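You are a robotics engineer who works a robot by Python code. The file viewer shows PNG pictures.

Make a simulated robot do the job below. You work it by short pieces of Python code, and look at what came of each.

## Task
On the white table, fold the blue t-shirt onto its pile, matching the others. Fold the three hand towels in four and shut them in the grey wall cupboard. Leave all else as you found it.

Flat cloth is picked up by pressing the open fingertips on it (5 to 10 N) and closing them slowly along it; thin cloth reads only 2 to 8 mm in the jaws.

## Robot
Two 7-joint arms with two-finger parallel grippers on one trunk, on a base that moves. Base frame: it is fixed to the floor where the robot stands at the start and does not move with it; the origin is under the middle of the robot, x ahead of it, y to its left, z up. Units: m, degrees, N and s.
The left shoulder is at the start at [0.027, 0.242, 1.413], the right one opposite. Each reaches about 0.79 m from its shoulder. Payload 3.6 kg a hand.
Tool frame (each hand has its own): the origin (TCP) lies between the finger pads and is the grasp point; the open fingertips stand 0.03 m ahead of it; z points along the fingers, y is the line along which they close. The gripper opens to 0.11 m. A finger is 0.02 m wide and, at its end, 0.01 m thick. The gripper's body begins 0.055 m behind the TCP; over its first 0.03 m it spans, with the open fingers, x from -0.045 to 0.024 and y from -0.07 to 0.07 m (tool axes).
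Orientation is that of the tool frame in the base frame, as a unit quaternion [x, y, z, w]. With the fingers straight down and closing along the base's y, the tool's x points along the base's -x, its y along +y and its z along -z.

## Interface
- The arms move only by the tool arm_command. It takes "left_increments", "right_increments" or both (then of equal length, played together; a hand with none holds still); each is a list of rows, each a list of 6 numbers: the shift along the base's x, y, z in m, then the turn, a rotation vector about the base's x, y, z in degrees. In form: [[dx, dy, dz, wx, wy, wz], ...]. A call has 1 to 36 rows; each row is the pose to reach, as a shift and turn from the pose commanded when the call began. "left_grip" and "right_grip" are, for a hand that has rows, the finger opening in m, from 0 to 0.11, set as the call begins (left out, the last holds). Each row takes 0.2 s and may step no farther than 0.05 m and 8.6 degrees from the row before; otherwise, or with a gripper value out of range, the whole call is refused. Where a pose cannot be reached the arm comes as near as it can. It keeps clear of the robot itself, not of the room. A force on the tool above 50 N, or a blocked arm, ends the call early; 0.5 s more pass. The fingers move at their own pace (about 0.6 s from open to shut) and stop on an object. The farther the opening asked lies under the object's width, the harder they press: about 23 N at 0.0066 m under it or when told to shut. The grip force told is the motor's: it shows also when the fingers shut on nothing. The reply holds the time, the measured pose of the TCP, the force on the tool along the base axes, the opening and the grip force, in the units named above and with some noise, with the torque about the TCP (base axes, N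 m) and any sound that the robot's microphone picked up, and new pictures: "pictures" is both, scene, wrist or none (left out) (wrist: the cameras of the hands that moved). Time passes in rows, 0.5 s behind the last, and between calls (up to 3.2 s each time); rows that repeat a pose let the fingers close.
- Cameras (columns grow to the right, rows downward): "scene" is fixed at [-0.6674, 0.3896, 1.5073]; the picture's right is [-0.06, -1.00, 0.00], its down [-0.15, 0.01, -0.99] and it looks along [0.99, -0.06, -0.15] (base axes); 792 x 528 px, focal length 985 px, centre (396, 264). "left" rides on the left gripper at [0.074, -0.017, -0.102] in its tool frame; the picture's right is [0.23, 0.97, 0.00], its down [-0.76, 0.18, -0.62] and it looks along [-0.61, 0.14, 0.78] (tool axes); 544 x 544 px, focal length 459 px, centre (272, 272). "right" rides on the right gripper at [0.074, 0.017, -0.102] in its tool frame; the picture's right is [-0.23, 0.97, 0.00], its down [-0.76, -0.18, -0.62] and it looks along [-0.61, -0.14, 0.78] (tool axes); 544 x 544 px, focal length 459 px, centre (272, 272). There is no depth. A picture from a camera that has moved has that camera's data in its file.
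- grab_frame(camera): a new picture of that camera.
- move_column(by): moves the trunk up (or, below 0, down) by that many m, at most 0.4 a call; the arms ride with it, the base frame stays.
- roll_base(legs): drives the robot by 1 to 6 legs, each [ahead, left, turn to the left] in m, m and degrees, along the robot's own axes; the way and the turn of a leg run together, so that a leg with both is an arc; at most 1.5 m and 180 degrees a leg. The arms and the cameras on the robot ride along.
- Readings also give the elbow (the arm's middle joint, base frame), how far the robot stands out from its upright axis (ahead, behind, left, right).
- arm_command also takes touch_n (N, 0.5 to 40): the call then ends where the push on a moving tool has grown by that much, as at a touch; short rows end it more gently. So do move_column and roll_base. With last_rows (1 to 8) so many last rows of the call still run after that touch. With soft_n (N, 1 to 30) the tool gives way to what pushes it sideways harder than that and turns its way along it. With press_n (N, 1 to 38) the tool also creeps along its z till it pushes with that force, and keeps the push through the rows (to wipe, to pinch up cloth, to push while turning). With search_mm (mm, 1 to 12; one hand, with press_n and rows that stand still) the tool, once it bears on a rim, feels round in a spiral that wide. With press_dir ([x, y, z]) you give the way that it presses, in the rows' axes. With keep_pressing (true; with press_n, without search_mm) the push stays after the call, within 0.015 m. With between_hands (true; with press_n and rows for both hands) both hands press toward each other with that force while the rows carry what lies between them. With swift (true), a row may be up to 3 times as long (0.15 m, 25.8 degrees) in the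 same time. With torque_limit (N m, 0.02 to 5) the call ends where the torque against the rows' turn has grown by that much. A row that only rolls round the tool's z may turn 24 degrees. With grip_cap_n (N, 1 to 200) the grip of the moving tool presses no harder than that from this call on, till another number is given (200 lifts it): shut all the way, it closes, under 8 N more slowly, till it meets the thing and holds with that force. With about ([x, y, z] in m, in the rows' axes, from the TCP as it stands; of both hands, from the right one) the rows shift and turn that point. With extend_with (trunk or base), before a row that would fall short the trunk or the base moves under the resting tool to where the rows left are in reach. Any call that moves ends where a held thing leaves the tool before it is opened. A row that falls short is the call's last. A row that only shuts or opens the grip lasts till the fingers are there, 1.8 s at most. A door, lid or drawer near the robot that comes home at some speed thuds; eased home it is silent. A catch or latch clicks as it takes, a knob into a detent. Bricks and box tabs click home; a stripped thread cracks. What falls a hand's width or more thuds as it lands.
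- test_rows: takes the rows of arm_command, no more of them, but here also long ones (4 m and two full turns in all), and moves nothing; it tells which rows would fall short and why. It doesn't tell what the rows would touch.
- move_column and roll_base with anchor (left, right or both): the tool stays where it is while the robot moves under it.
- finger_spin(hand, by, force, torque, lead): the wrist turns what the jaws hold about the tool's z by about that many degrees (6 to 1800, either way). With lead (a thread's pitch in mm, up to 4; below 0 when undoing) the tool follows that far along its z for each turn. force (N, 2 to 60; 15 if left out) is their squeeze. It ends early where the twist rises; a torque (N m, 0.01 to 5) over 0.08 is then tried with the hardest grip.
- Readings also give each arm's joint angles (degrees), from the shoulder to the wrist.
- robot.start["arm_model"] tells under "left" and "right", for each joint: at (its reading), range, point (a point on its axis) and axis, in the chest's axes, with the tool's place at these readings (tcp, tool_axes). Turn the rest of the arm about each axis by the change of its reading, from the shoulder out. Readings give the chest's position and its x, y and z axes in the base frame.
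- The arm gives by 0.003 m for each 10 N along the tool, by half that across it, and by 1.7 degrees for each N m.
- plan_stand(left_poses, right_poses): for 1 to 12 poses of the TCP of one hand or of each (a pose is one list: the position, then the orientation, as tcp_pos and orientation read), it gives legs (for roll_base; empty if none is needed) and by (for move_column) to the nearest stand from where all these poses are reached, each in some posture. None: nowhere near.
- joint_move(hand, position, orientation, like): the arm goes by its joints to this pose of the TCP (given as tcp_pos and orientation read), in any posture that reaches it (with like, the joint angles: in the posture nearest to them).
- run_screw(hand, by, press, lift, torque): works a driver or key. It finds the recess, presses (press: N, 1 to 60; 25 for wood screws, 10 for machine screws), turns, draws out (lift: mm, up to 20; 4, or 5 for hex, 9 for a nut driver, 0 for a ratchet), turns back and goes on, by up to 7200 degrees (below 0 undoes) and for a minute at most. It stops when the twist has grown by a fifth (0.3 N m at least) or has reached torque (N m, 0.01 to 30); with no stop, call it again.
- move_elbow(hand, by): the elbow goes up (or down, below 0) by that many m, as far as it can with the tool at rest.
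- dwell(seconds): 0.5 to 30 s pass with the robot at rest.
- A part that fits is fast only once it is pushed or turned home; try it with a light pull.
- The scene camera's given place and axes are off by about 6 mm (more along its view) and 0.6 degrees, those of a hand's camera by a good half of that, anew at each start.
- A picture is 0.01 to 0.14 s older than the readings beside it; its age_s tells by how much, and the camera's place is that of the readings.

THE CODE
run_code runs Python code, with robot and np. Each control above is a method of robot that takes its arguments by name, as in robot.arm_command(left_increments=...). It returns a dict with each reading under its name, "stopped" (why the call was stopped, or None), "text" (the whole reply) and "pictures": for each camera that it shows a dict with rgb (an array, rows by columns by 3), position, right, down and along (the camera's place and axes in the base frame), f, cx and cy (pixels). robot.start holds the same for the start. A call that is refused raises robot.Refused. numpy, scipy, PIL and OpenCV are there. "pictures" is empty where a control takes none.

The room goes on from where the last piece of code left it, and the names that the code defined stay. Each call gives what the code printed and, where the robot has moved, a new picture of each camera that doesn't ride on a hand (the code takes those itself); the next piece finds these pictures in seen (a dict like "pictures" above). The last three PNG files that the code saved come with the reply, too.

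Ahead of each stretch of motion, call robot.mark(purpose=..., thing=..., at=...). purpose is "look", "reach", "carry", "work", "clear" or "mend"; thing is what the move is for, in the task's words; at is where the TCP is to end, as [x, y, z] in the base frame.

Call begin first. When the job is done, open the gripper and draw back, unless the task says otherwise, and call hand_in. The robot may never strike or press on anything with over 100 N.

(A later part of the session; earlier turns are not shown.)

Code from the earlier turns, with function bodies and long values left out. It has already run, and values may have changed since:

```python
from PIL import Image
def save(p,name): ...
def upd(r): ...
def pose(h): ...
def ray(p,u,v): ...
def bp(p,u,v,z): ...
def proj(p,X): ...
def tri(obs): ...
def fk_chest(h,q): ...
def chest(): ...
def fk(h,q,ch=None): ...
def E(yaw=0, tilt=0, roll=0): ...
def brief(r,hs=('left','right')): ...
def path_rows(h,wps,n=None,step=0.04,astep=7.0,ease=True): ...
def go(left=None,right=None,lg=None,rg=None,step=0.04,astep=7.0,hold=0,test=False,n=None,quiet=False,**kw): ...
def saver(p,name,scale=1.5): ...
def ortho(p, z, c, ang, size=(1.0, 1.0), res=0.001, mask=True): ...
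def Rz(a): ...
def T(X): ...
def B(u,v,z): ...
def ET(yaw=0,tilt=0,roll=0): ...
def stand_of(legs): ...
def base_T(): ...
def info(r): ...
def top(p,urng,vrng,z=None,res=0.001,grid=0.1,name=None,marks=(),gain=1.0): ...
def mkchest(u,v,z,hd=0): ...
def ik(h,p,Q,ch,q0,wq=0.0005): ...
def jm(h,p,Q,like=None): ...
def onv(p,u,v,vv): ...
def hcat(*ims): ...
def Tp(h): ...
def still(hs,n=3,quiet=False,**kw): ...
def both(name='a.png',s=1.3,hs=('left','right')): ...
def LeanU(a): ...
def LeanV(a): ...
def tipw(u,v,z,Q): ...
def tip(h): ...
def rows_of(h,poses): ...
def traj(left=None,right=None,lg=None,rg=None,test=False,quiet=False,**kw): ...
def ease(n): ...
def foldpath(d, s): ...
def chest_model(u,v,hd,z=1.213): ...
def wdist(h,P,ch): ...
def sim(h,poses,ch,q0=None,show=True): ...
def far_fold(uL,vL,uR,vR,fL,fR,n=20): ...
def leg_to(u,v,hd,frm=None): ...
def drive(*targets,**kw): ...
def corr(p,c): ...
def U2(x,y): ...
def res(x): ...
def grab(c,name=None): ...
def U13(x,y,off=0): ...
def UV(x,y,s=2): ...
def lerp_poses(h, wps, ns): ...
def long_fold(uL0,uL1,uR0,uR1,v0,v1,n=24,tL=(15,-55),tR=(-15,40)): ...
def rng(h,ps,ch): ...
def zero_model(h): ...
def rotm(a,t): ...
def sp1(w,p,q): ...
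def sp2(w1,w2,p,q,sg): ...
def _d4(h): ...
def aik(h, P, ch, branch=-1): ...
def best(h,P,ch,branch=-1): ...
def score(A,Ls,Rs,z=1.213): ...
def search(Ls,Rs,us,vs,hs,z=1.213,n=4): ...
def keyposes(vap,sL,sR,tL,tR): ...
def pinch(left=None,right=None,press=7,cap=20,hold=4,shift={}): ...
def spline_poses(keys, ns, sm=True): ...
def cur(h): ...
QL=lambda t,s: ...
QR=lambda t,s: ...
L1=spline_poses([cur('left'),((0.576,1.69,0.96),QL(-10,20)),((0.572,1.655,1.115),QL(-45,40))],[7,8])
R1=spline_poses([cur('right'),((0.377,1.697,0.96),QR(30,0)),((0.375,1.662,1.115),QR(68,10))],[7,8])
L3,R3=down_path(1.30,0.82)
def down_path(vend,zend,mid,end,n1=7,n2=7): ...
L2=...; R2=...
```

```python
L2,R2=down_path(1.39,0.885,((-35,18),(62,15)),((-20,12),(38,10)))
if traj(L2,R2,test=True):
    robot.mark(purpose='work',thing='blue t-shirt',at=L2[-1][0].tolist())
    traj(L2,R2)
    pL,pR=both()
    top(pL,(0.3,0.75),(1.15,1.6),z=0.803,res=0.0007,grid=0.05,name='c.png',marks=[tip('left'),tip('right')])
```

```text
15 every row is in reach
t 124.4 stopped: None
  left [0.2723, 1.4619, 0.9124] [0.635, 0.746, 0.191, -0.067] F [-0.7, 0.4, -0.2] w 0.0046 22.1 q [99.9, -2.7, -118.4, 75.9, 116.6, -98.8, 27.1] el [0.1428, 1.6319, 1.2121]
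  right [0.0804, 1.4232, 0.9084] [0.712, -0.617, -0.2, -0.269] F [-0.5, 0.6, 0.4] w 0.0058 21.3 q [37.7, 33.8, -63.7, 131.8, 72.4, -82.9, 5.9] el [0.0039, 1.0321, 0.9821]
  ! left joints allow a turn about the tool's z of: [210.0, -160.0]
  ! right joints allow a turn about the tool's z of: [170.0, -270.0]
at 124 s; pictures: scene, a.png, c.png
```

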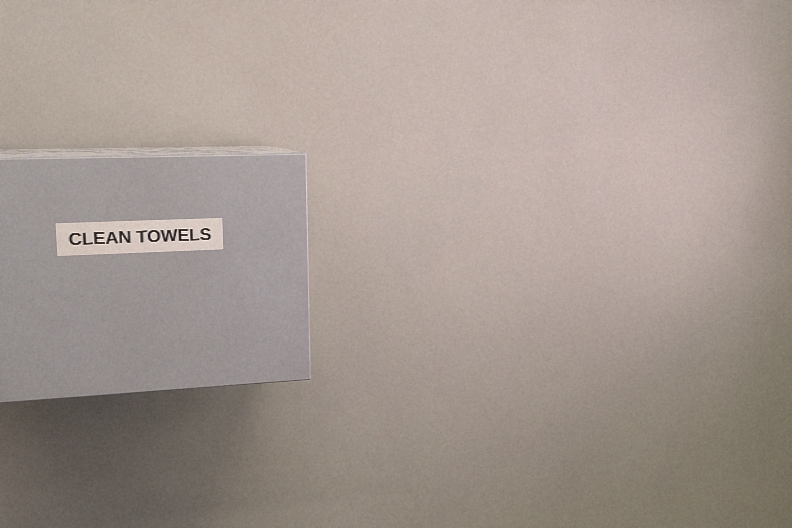

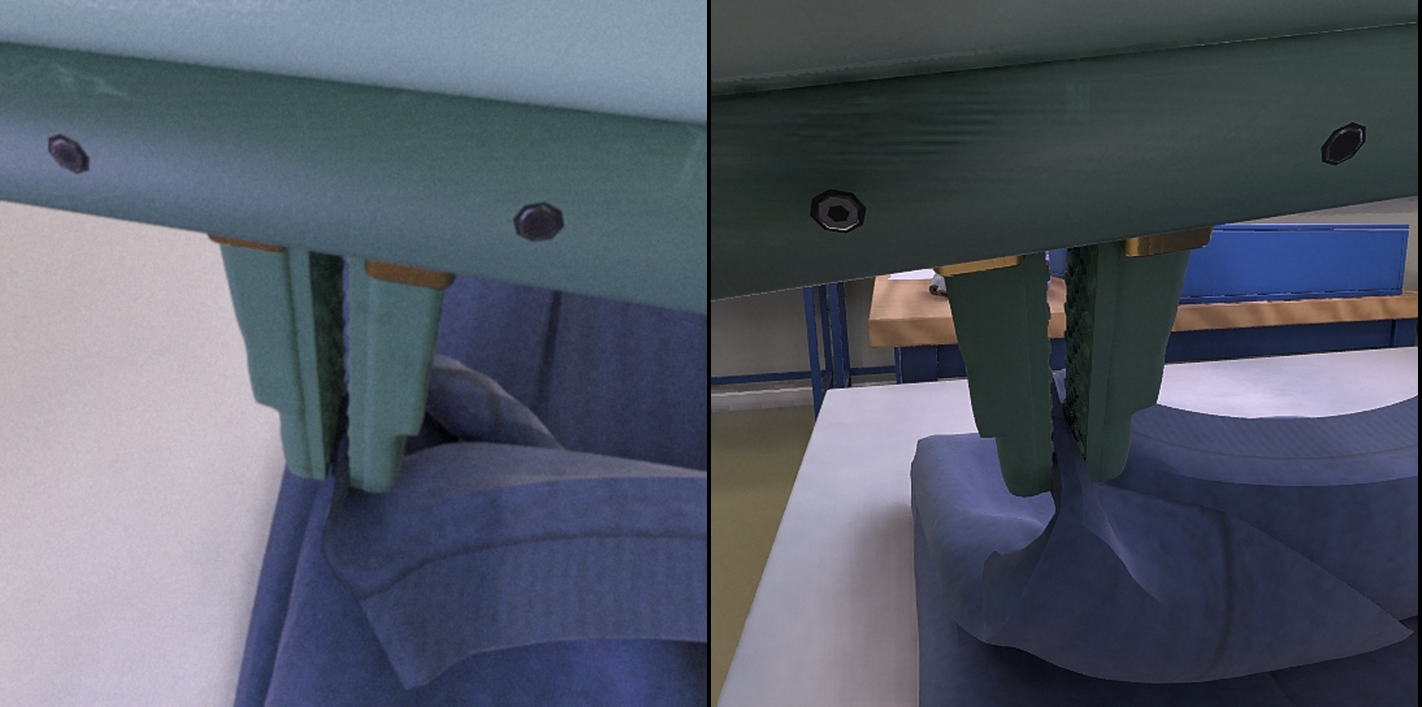

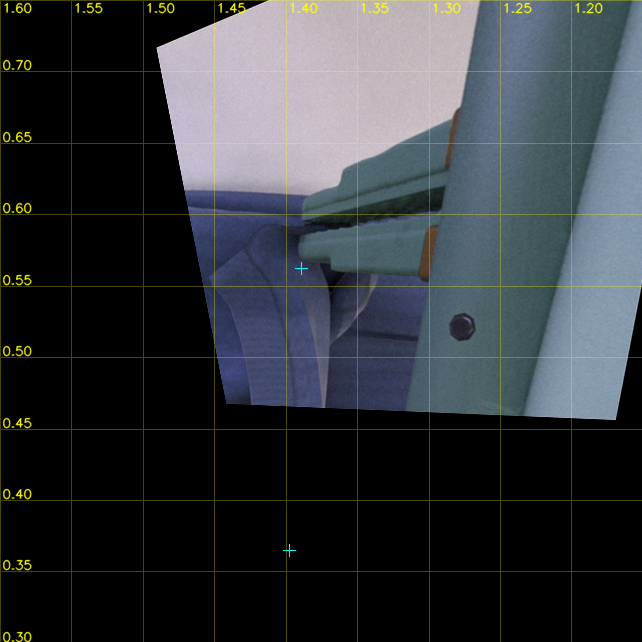

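```python
def pairQ(fw,lean): return ET(fw+180,-lean)     # fingers lean toward heading fw, camera on the leading (upper) side
def pair(c,fw,half,z,lean,toe=0):
    a=np.radians(fw); l=np.array([-np.sin(a),np.cos(a)])*half
    return tipw(c[0]+l[0],c[1]+l[1],z,pairQ(fw-toe,lean)),tipw(c[0]-l[0],c[1]-l[1],z,pairQ(fw+toe,lean))
KL=[pose('left'),tipw(0.57,1.285,0.82,QL(-55,10))]; KR=[pose('right'),tipw(0.372,1.29,0.82,QR(42,0))]
for c,fw,z,ln in (((0.47,1.30),-90,0.803,0),((0.50,1.33),-70,0.98,25),((0.54,1.30),-40,1.12,55),((0.58,1.22),-20,1.22,75)):
    a,b=pair(c,fw,0.1,z,ln); KL.append(a);KR.append(b)
o=search(KL,KR,(0.04,0.08,0.12),np.arange(1.15,1.5,0.04),(-45,-37,-30,-22,-15,-7,0),1.213,5); print(o)
ch=chest_model(*o[0][1])
for h,K in (('left',KL),('right',KR)):
    for k in K: print(h,best(h,k,ch))
```

```text
[(np.float64(5.0), (0.12, 1.23, 0.0)), (np.float64(4.8), (0.08, 1.31, -15.0)), (np.float64(1.1), (0.08, 1.27, -7.0)), (np.float64(0.5), (0.08, 1.35, -22.0)), (np.float64(0.5), (0.04, 1.23, -7.0))]
left (np.float64(42.22565450705132), array([  85.291,   28.364, -100.   ,  111.503,  102.318, -121.774,   35.472]), array([0.465, 1.594, 1.147]))
left (np.float64(5.263985932270593), array([  69.95 ,  -17.736, -110.   ,   49.5  ,  117.964, -155.649,   46.008]), array([0.437, 1.35 , 1.07 ]))
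left (np.float64(6.005004418692721), array([  25.492,  -15.994,  -15.   ,   91.138,   49.978, -148.611,  165.995]), array([0.305, 1.378, 0.937]))
left (np.float64(24.68783199750723), array([  45.479,   25.4  ,  -25.   ,  113.154,  114.082, -139.312, -146.699]), array([0.383, 1.594, 1.002]))
left (np.float64(22.80439746859045), array([ 130.796,   64.229, -120.   ,  134.878,   72.514,  -40.798, -120.632]), array([0.324, 1.741, 1.287]))
left (np.float64(6.3503407693597325), array([ 160.885,   27.036, -140.   ,  141.46 ,   39.805,  -62.928,  -31.134]), array([0.331, 1.597, 1.458]))
right (np.float64(27.441592151189873), array([ 49.847,   4.442, -90.   , 120.9  ,  51.277, -90.863,  47.744]), array([0.397, 0.993, 0.981]))
right (np.float64(49.45952695063873), array([ 51.469,  30.557, -95.   , 124.216,  51.541, -56.091,  22.433]), array([0.381, 0.854, 1.006]))
right (np.float64(23.46842699987368), array([  51.78 ,    0.468,  -90.   ,  105.84 ,   90.051, -125.83 ,   55.297]), array([0.404, 1.015, 0.989]))
right (np.float64(5.045581049428677), array([  95.998,  -17.954,  -95.   ,   97.579,  147.091, -143.021,   62.246]), array([0.472, 1.112, 1.203]))
right (np.float64(6.141466216814337), array([ 140.455,  -16.859, -105.   ,  111.875,  148.267, -129.827,   23.138]), array([0.401, 1.105, 1.405]))
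right (np.float64(16.80790119204488), array([ 148.125,    8.522, -110.   ,  137.277,  121.175, -134.652,    9.911]), array([0.389, 0.969, 1.447]))
at 124 s; pictures: none, as the robot has not moved
```

```python
KL=[pose('left'),tipw(0.57,1.27,0.845,QL(-62,10))]; KR=[pose('right'),tipw(0.372,1.278,0.845,QR(64,5))]
o=search(KL,KR,(0.04,0.08,0.12),np.arange(1.15,1.4,0.03),(-30,-22,-15,-7,0),1.213,6); print(o)
ch=chest_model(*o[0][1])
for h,K in (('left',KL),('right',KR)):
    for k in K: print(h,best(h,k,ch))
for z in (0.81,0.82,0.83): print(z,T(bp(pR,*U13(922,440,711),z)),T(bp(pR,*U13(915,600,711),z)))
```

```text
[(np.float64(15.9), (0.08, 1.27, -22.0)), (np.float64(15.6), (0.04, 1.3, -30.0)), (np.float64(15.5), (0.08, 1.3, -30.0)), (np.float64(15.1), (0.04, 1.27, -22.0)), (np.float64(14.8), (0.12, 1.24, -22.0)), (np.float64(14.2), (0.12, 1.27, -22.0))]
left (np.float64(42.311789467453764), array([  84.499,   50.595, -100.   ,  120.908,  103.822, -121.688,   45.009]), array([0.512, 1.596, 1.158]))
left (np.float64(15.929693072323724), array([  83.799,   -7.07 , -130.   ,   54.568,  144.479, -146.191,   49.653]), array([0.48 , 1.303, 1.122]))
right (np.float64(18.96916665817517), array([ 54.334,  -4.031, -90.   , 107.97 ,  64.448, -78.186,  20.438]), array([0.279, 0.984, 1.001]))
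right (np.float64(46.000356226326815), array([ 34.297,  23.   , -70.   , 105.363,  95.85 , -53.283, -44.592]), array([0.147, 0.878, 0.95 ]))
0.81 [0.342 1.625 0.81 ] [0.33 1.46 0.81]
0.82 [0.341 1.597 0.82 ] [0.33  1.445 0.82 ]
0.83 [0.34  1.569 0.83 ] [0.33 1.43 0.83]
at 124 s; pictures: none, as the robot has not moved
```

```python
drive((0.08,1.27,-20),anchor='both')
print(tip('left'),tip('right'))
L=lerp_poses('left',[tipw(0.570,1.335,0.862,QL(-15,8))],[5]); R=lerp_poses('right',[tipw(0.374,1.343,0.862,QR(52,8))],[5])
if traj(L,R,test=True):
    traj(L,R)
    pL,pR=both()
    top(pL,(0.4,0.75),(1.1,1.5),z=0.803,res=0.0006,grid=0.05,name='c.png',marks=[tip('left'),tip('right')])
```

```text
t 128.4 stopped: None
  left [0.2714, 1.4604, 0.9124] [0.637, 0.744, 0.188, -0.071] F [-1.1, -0.4, 0.1] w 0.0043 22.5 q [109.3, 39.3, -130.1, 119.2, 102.0, -94.7, 38.8] el [0.2081, 1.6291, 1.2459]
  right [0.0804, 1.4232, 0.9082] [0.709, -0.622, -0.2, -0.268] F [-0.4, 0.5, 0.0] w 0.0058 21.1 q [39.3, -4.0, -78.6, 109.5, 62.5, -91.7, 14.1] el [0.0268, 1.0371, 0.9521]
base (array([0.077, 1.274]), -20.6) stands out [0.46, 0.3, 0.5, 0.3]
[0.561 1.388 0.885] [0.365 1.397 0.885]
5 every row is in reach
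t 129.9 stopped: None
  left [0.2923, 1.413, 0.8908] [0.634, 0.759, 0.137, -0.057] F [-0.5, 0.4, -0.2] w 0.0043 22.6 q [101.2, 35.1, -121.8, 109.1, 103.6, -91.9, 34.1] el [0.221, 1.6061, 1.2151]
  right [0.1019, 1.3669, 0.8808] [0.674, -0.592, -0.296, -0.329] F [-0.7, 0.9, 0.0] w 0.0058 21.2 q [34.3, 11.8, -72.1, 111.3, 68.3, -67.4, -11.6] el [-0.0061, 0.9551, 0.9378]
  ! left joints allow a turn about the tool's z of: [210.0, -140.0]
  ! right joints allow a turn about the tool's z of: [190.0, -320.0]
at 130 s; pictures: scene, a.png, c.png
```

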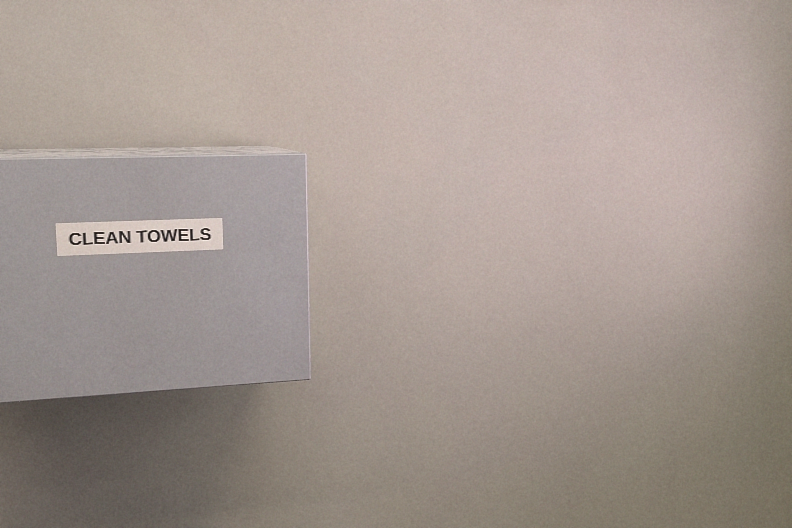

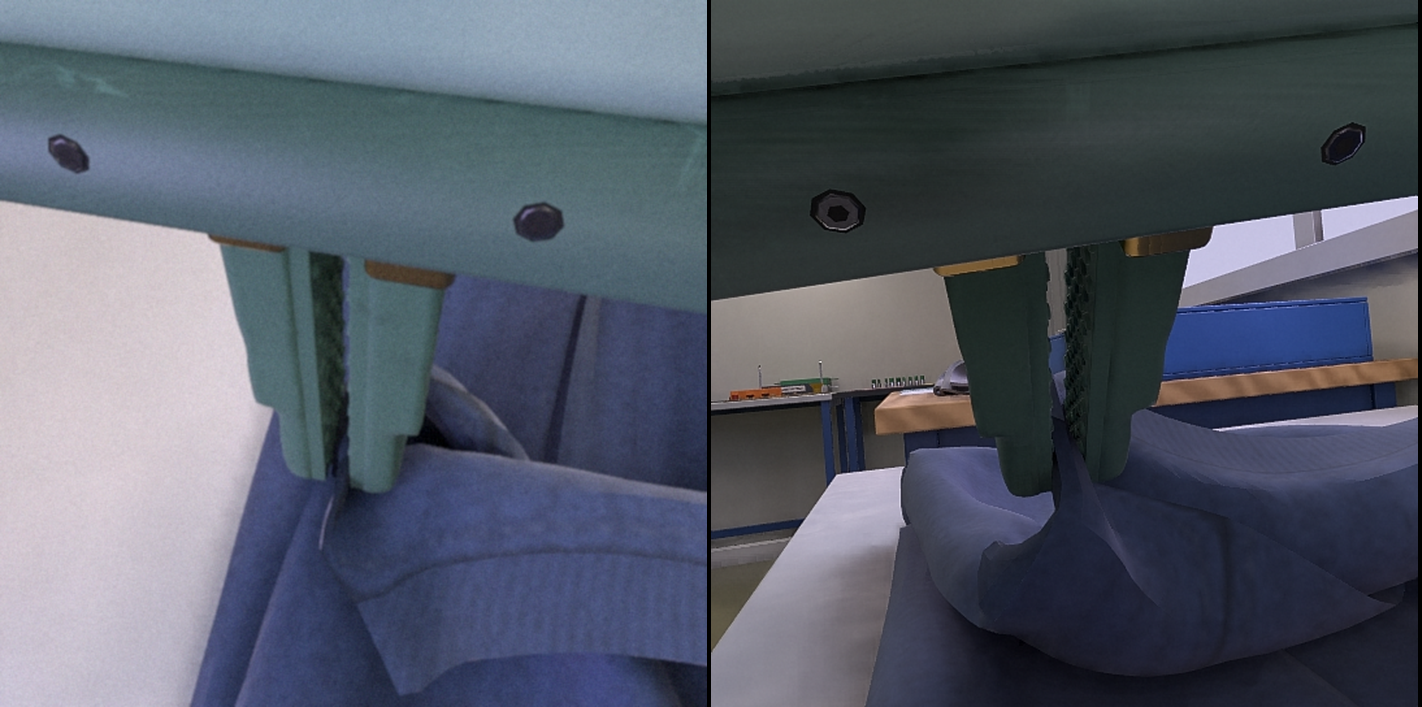

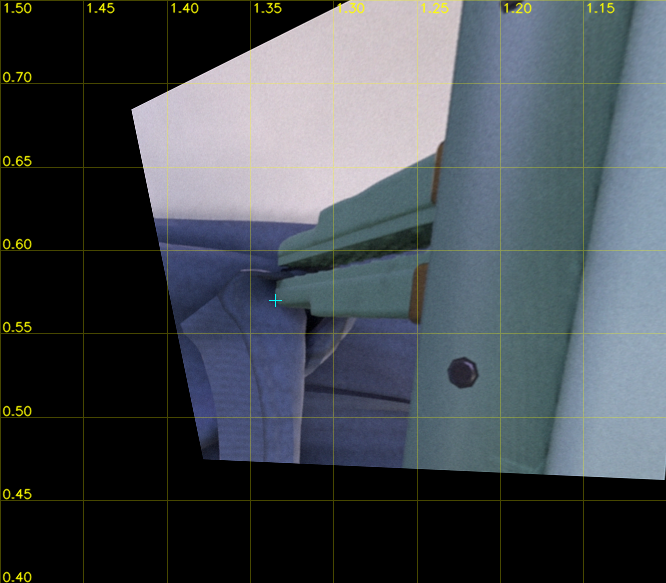

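```python
L=lerp_poses('left',[tipw(0.572,1.27,0.852,QL(-15,8))],[5]); R=lerp_poses('right',[tipw(0.376,1.278,0.852,QR(54,8))],[5])
if traj(L,R,test=True):
    pR0=pR
    traj(L,R)
    pL,pR=both()
    top(pL,(0.4,0.75),(1.05,1.45),z=0.803,res=0.0006,grid=0.05,name='c.png',marks=[tip('left'),tip('right')])
```

```text
5 every row is in reach
t 131.6 stopped: None
  left [0.3075, 1.3495, 0.8806] [0.635, 0.759, 0.135, -0.058] F [-0.5, 0.4, 0.4] w 0.0043 22.6 q [98.2, 23.6, -119.2, 98.2, 107.5, -92.2, 34.5] el [0.2381, 1.5452, 1.2019]
  right [0.1165, 1.3022, 0.8691] [0.67, -0.587, -0.313, -0.331] F [-0.6, 0.9, 0.1] w 0.0058 21.4 q [35.1, 22.9, -69.1, 113.3, 79.5, -62.0, -23.5] el [-0.0171, 0.8961, 0.953]
  ! left joints allow a turn about the tool's z of: [210.0, -150.0]
  ! right joints allow a turn about the tool's z of: [200.0, -150.0]
at 132 s; pictures: scene, a.png, c.png
```

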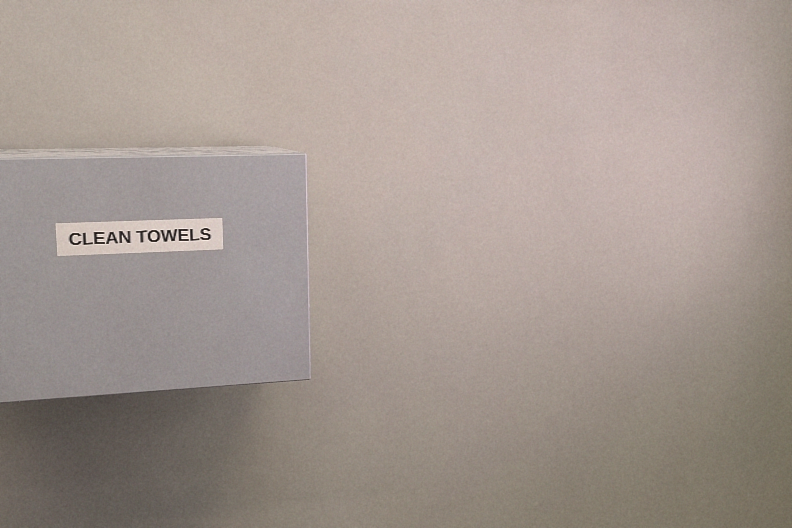

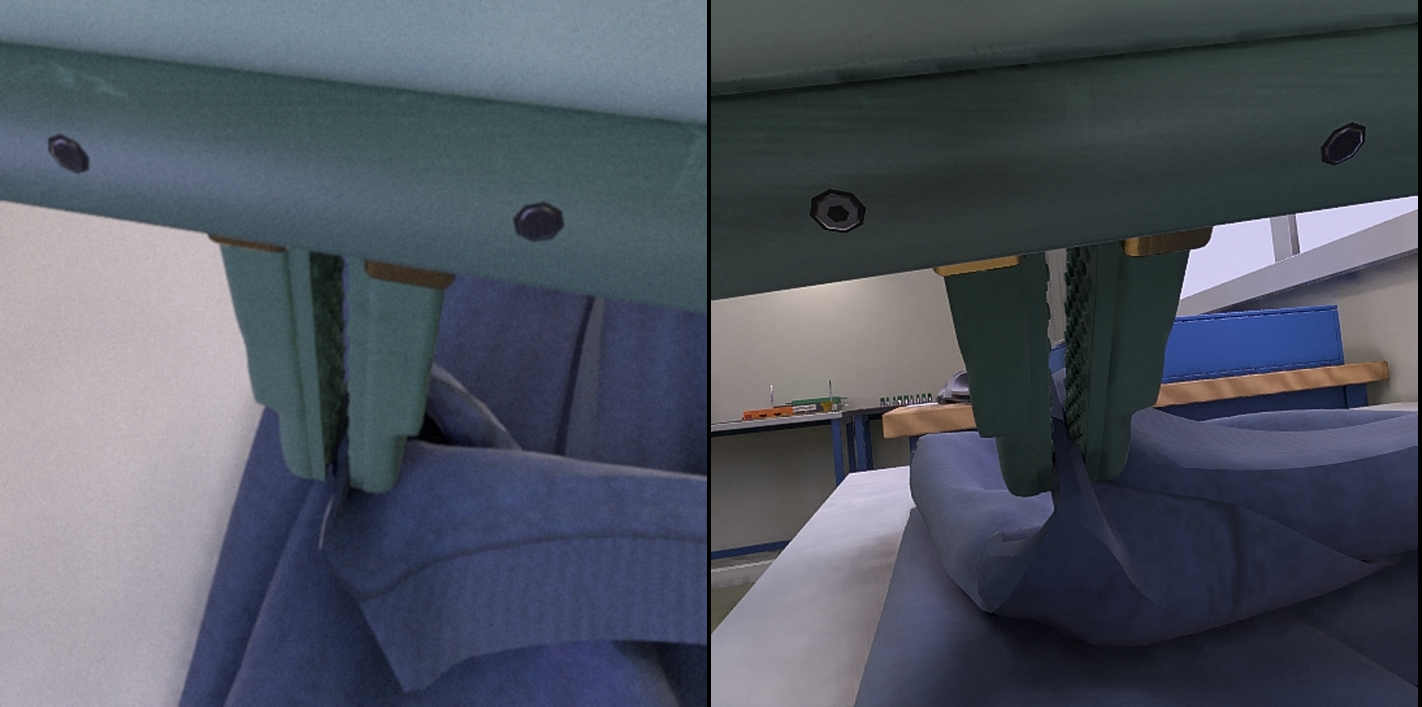

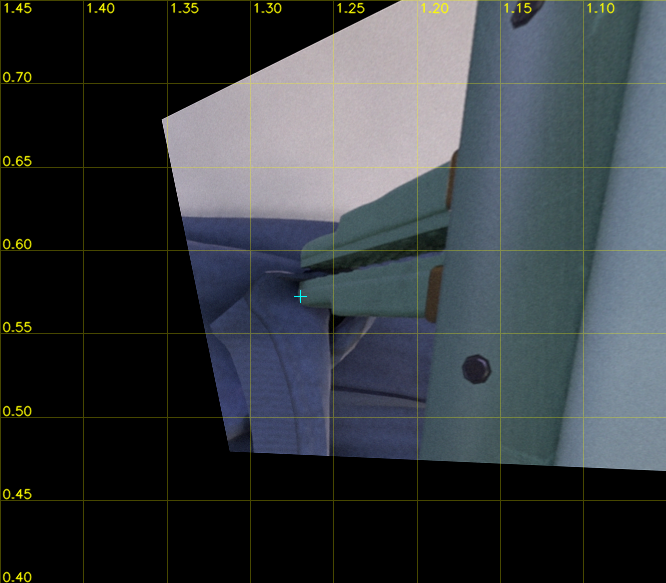

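```python
for z in (0.80,0.81): print(z,T(bp(pR,*U13(915,510,711),z)),T(pR['position']))
L=spline_poses([cur('left'),((0.573,1.37,0.97),QL(-5,15)),((0.574,1.45,1.10),QL(8,22))],[6,6])
R=spline_poses([cur('right'),((0.377,1.378,0.97),QR(60,8)),((0.378,1.458,1.10),QR(66,8))],[6,6])
if traj(L,R,test=True):
    robot.mark(purpose='mend',thing='blue t-shirt',at=L[-1][0].tolist())
    traj(L,R)
    pL,pR=both()
    top(pL,(0.3,0.8),(0.9,1.5),z=0.803,res=0.0007,grid=0.05,name='c.png',marks=[tip('left'),tip('right')])
```

```text
0.8 [0.337 1.516 0.8  ] [0.344 1.135 0.868]
0.81 [0.338 1.461 0.81 ] [0.344 1.135 0.868]
13 every row is in reach
t 134.6 stopped: None
  left [0.2637, 1.5369, 1.1272] [0.608, 0.768, 0.102, 0.175] F [-0.2, 0.3, -1.4] w 0.0043 22.5 q [134.2, 83.1, -107.8, 135.9, 120.5, -104.2, 17.6] el [0.0341, 1.785, 1.2441]
  right [0.0838, 1.4768, 1.1122] [0.621, -0.559, -0.386, -0.391] F [-0.8, 0.9, -1.0] w 0.0058 21.5 q [50.9, -13.5, -66.5, 114.3, 73.0, -78.3, 18.7] el [0.0791, 1.078, 1.0049]
  ! left joints allow a turn about the tool's z of: [190.0, -150.0]
  ! right joints allow a turn about the tool's z of: [30.0, -270.0]
at 135 s; pictures: scene, a.png, c.png
```

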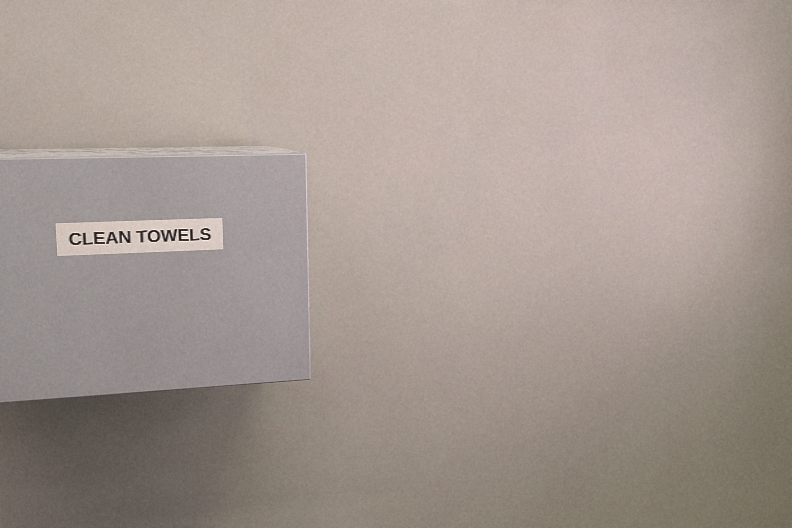

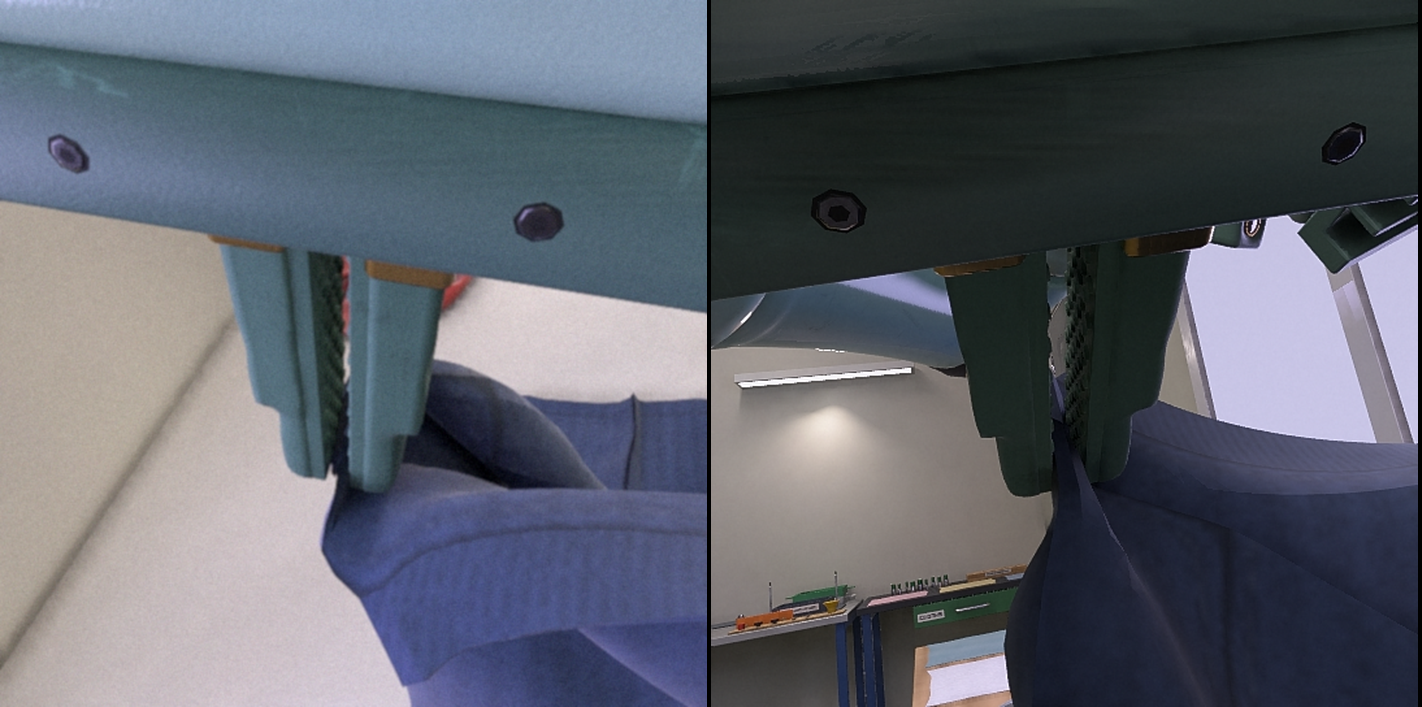

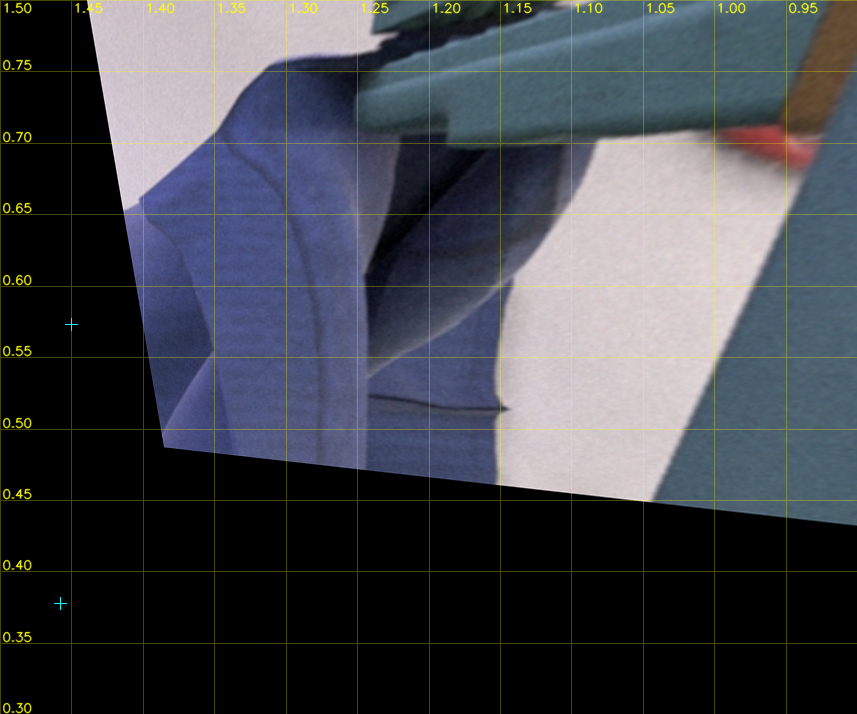

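```python
vh=1.152
L=spline_poses([cur('left'),((0.577,vh+0.165,0.965),QL(-25,15))],[8])
R=spline_poses([cur('right'),((0.380,vh+0.172,0.965),QR(62,8))],[8])
if traj(L,R,test=True):
    robot.mark(purpose='work',thing='blue t-shirt',at=B(0.578,1.17,0.87).tolist())
    traj(L,R)
    KL=[pose('left'),tipw(0.578,1.175,0.845,QL(-62,10))]; KR=[pose('right'),tipw(0.382,1.18,0.845,QR(64,5))]
    print(search(KL,KR,(0.04,0.08,0.12),np.arange(1.05,1.3,0.03),(-30,-22,-15,-7,0),1.213,6))
    pL,pR=both()
```

```text
9 every row is in reach
t 138.1 stopped: None
  left [0.3007, 1.3915, 0.9913] [0.634, 0.732, 0.236, -0.084] F [-1.3, 0.5, 0.3] w 0.0043 22.4 q [115.7, 26.0, -122.5, 110.8, 121.4, -108.0, 42.8] el [0.2251, 1.56, 1.2891]
  right [0.1117, 1.3465, 0.9785] [0.641, -0.57, -0.357, -0.37] F [-0.6, 0.8, -0.3] w 0.0058 20.9 q [39.2, 15.0, -64.5, 121.7, 80.7, -69.1, -7.2] el [0.0149, 0.932, 0.9569]
  ! left joints allow a turn about the tool's z of: [240.0, -140.0]
  ! right joints allow a turn about the tool's z of: [80.0, -240.0]
[(np.float64(17.2), (0.04, 1.11, -15.0)), (np.float64(17.0), (0.12, 1.14, -22.0)), (np.float64(17.0), (0.12, 1.11, -15.0)), (np.float64(17.0), (0.08, 1.14, -22.0)), (np.float64(17.0), (0.08, 1.11, -15.0)), (np.float64(17.0), (0.04, 1.2, -30.0))]
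at 138 s; pictures: scene, a.png
```

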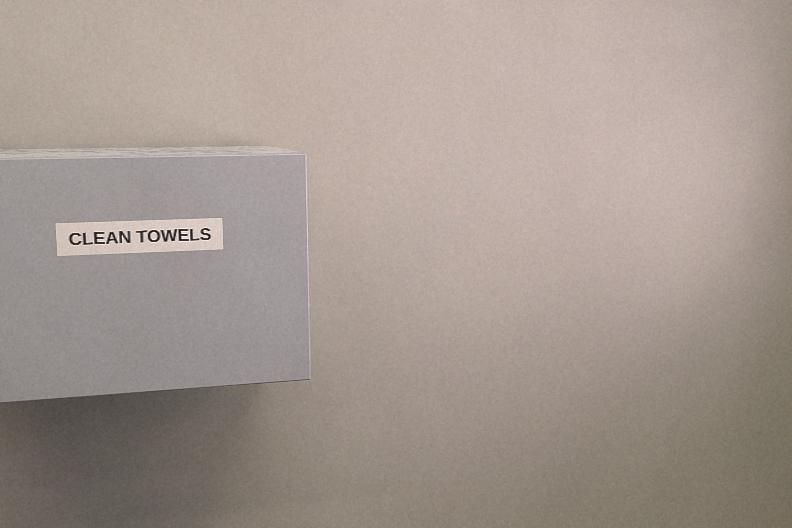

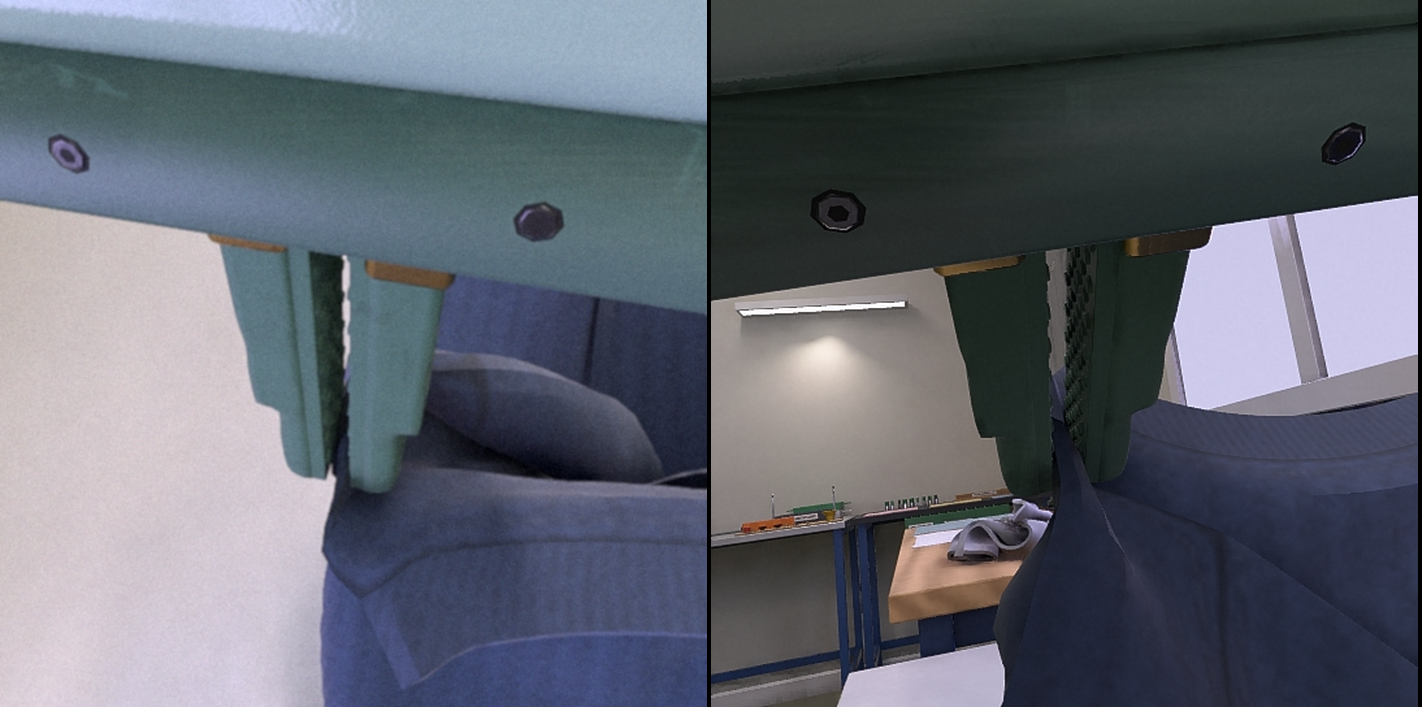

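```python
drive((0.08,1.14,-20),anchor='both')
L=spline_poses([cur('left'),((0.579,vh+0.052,0.856),QL(-28,8))],[7])
R=spline_poses([cur('right'),((0.382,vh+0.060,0.856),QR(58,5))],[7])
if traj(L,R,test=True):
    traj(L,R)
    pL,pR=both()
    top(pL,(0.4,0.75),(1.0,1.35),z=0.803,res=0.0006,grid=0.05,name='c.png',marks=[tip('left'),tip('right')])
```

```text
t 141.4 stopped: None
  left [0.3003, 1.3931, 0.9912] [0.634, 0.732, 0.235, -0.087] F [-1.0, -0.2, 0.3] w 0.0043 21.4 q [120.6, 50.5, -129.3, 126.7, 110.9, -110.0, 36.6] el [0.1922, 1.5578, 1.2801]
  right [0.111, 1.3486, 0.9789] [0.641, -0.569, -0.358, -0.371] F [-0.7, 0.7, -0.3] w 0.0058 21.3 q [36.7, -6.7, -72.7, 107.5, 64.0, -69.3, 0.3] el [0.0501, 0.9259, 0.949]
base (array([0.084, 1.144]), -20.1) stands out [0.45, 0.32, 0.54, 0.3]
8 every row is in reach
t 143.7 stopped: None
  left [0.3284, 1.2796, 0.8821] [0.626, 0.737, 0.208, -0.144] F [-1.4, 0.3, 0.3] w 0.0043 22.2 q [98.3, 24.5, -122.5, 98.5, 113.2, -105.3, 37.9] el [0.262, 1.4259, 1.2019]
  right [0.1372, 1.2384, 0.8717] [0.662, -0.571, -0.351, -0.336] F [-0.7, 0.9, 0.0] w 0.0058 21.6 q [35.1, 13.5, -71.8, 106.1, 78.2, -59.2, -23.9] el [0.0268, 0.8179, 0.942]
  ! left joints allow a turn about the tool's z of: [230.0, -140.0]
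  ! right joints allow a turn about the tool's z of: [200.0, -330.0]
at 144 s; pictures: scene, a.png, c.png
```

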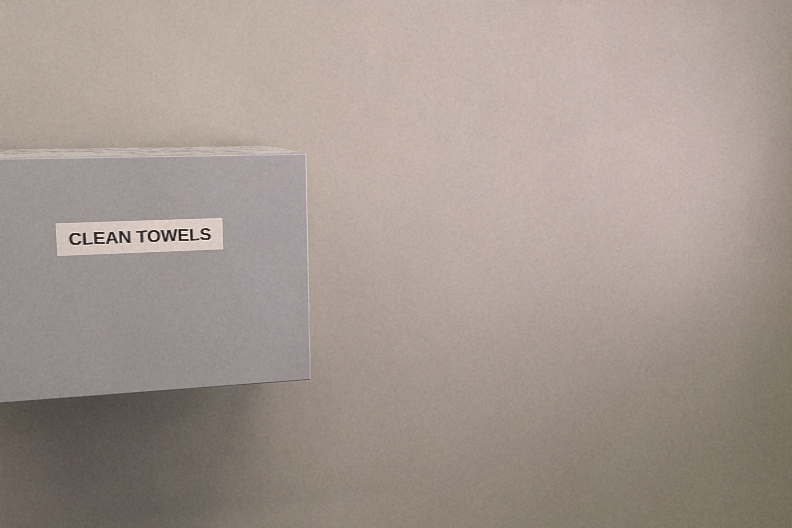

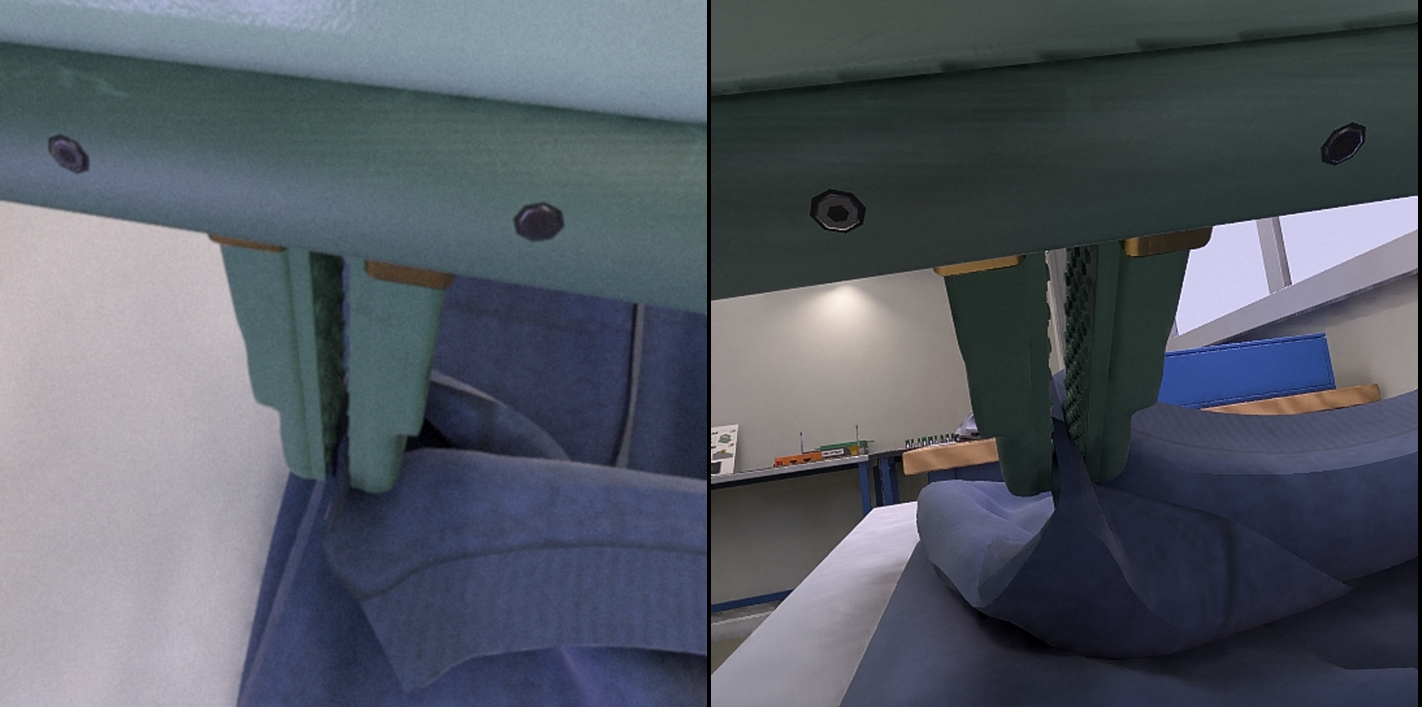

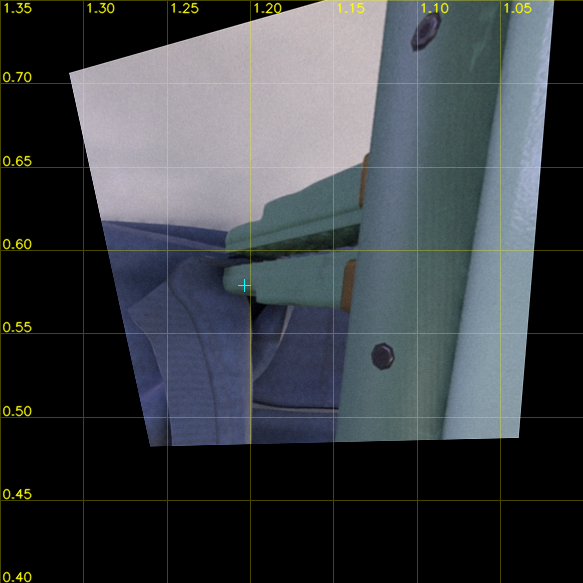

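```python
L=spline_poses([cur('left'),((0.579,1.160,0.832),QL(-62,5))],[7])
R=spline_poses([cur('right'),((0.382,1.168,0.838),QR(63,3))],[7])
if traj(L,R,test=True):
    traj(L,R,touch_n=8)
    pL,pR=both('b.png')
```

```text
8 every row is in reach
t 147.2 stopped: None
  left [0.3409, 1.2257, 0.8462] [0.561, 0.649, 0.352, -0.373] F [-2.2, -0.2, 2.7] w 0.0043 22.4 q [81.9, -9.1, -132.9, 46.4, 144.2, -141.7, 40.8] el [0.23, 1.2509, 1.1121]
  right [0.1473, 1.194, 0.8526] [0.651, -0.551, -0.39, -0.347] F [-0.6, 1.2, 0.4] w 0.0058 21.5 q [33.7, 20.2, -68.8, 103.0, 94.5, -55.8, -42.6] el [0.013, 0.783, 0.9449]
  ! left joints allow a turn about the tool's z of: [230.0, -140.0]
  ! right joints allow a turn about the tool's z of: [270.0, -130.0]
at 147 s; pictures: scene, b.png
```

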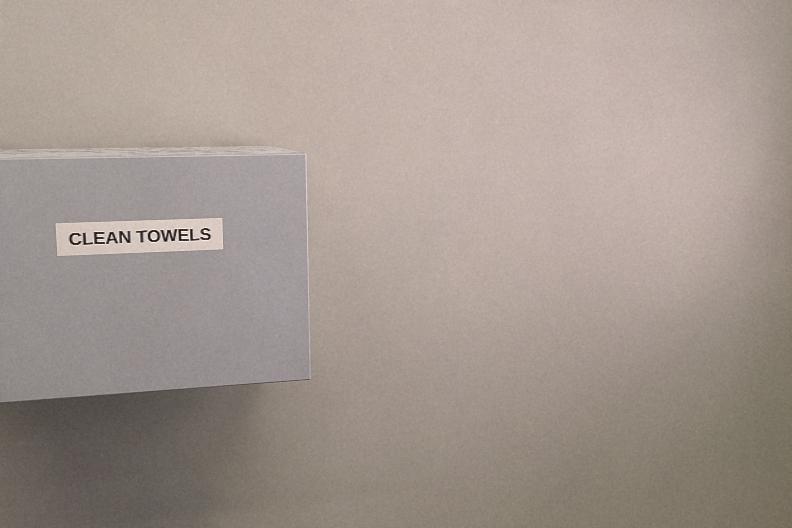

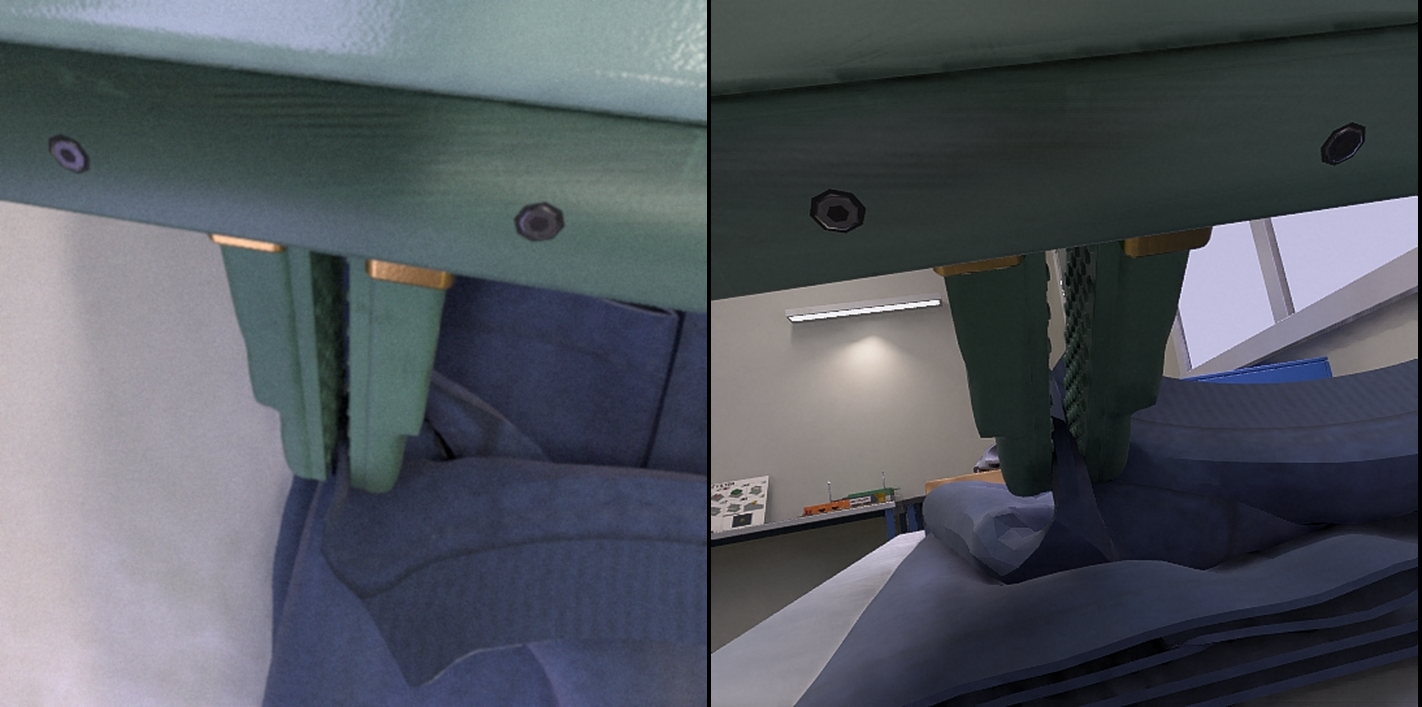

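```python
print(tip('left'),tip('right'),T(pR['position']),T(pL['position']))
for z in (0.803,0.815): print(T(bp(pL,*U13(680,314),z)),T(bp(pL,*U13(620,352),z)),T(bp(pL,*U13(290,480),z)))
saver(pR,'a.png',2)
im=np.array(Image.open('a.png')).astype(float); Image.fromarray(np.clip(255*(im/255)**0.6,0,255).astype(np.uint8)).save('a.png')
for z in (0.80,0.81,0.82): print(z,T(bp(pR,*U13(980,700,711),z)),T(bp(pR,*U13(1250,610,711),z)))
```

```text
[0.579 1.16  0.832] [0.382 1.168 0.839] [0.36  1.023 0.834] [0.549 1.081 0.954]
[0.504 1.127 0.803] [0.515 1.139 0.803] [0.604 1.195 0.803]
[0.507 1.124 0.815] [0.518 1.134 0.815] [0.6   1.186 0.815]
0.8 [0.357 1.131 0.8  ] [0.411 1.143 0.8  ]
0.81 [0.358 1.098 0.81 ] [0.396 1.107 0.81 ]
0.82 [0.359 1.066 0.82 ] [0.381 1.071 0.82 ]
at 147 s; pictures: a.png
```

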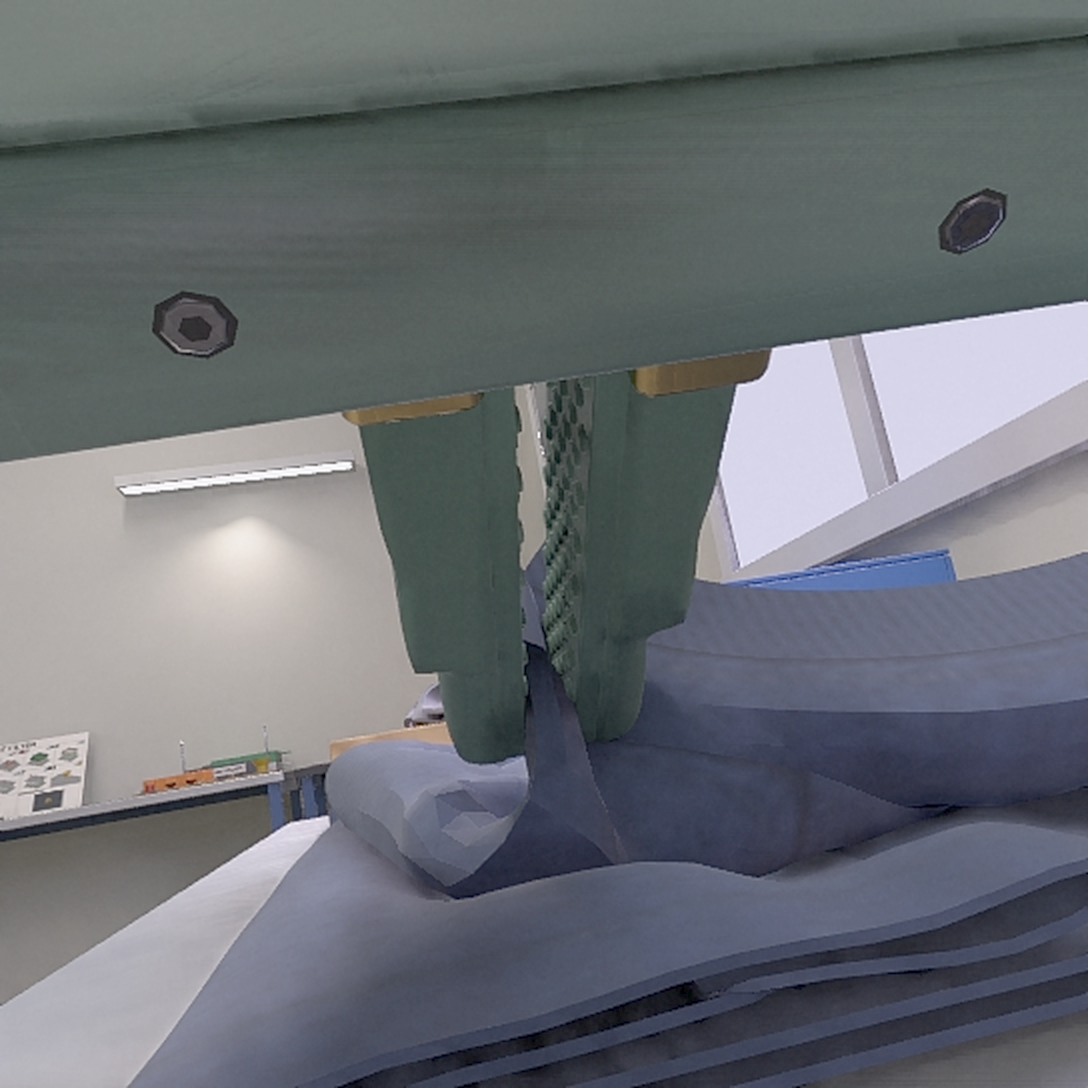

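```python
def rel(a,l,z,yaw=0,tilt=0):
    (u,v),hd=base_T(); h=np.radians(hd)
    return ((u+a*np.cos(h)-l*np.sin(h),v+a*np.sin(h)+l*np.cos(h),z),ET(yaw+hd,tilt))
L0=lerp_poses('left',[tipw(0.579,1.158,0.834,QL(-62,5)),tipw(0.579,1.125,0.86,QL(-58,5))],[-2,-3])
R0_=lerp_poses('right',[tipw(0.382,1.166,0.839,QR(63,3)),tipw(0.382,1.133,0.866,QR(59,3))],[-2,-3])
L=L0+spline_poses([((0.579,1.125,0.86),QL(-58,5)),((0.575,1.14,0.96),QL(-25,5)),rel(0.42,0.22,1.08,-90)],[4,7],False)
R=R0_+spline_poses([((0.382,1.133,0.866),QR(59,3)),((0.385,1.08,0.96),QR(25,0)),rel(0.36,-0.24,1.06,80)],[4,7],False)
if traj(L,R,test=True):
    robot.mark(purpose='clear',thing='blue t-shirt',at=L[-1][0].tolist())
    traj(L,R,lg=0.05,rg=0.05)
    robot.mark(purpose='reach',thing='blue t-shirt',at=B(0.48,1.30,0.85).tolist())
    drive((0.06,1.33,0))
    pL,pR=both()
    a=top(pL,(0.25,0.7),(1.05,1.55),z=0.81,res=0.0007,grid=0.05);b=top(pR,(0.25,0.7),(1.05,1.55),z=0.81,res=0.0007,grid=0.05)
    Image.fromarray(hcat(a,b)).save('c.png')
```

```text
16 every row is in reach
Traceback (most recent call last):
  File "code59", line 11, in <module>
    traj(L,R,lg=0.05,rg=0.05)
    ~~~~^^^^^^^^^^^^^^^^^^^^^
  File "code24", line 17, in traj
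    r=upd(robot.arm_command(**a,**kw))
          ~~~~~~~~~~~~~~~~~^^^^^^^^^^
Refused: row 15 steps farther than a row can; nothing moved
at 147 s; pictures: scene
```

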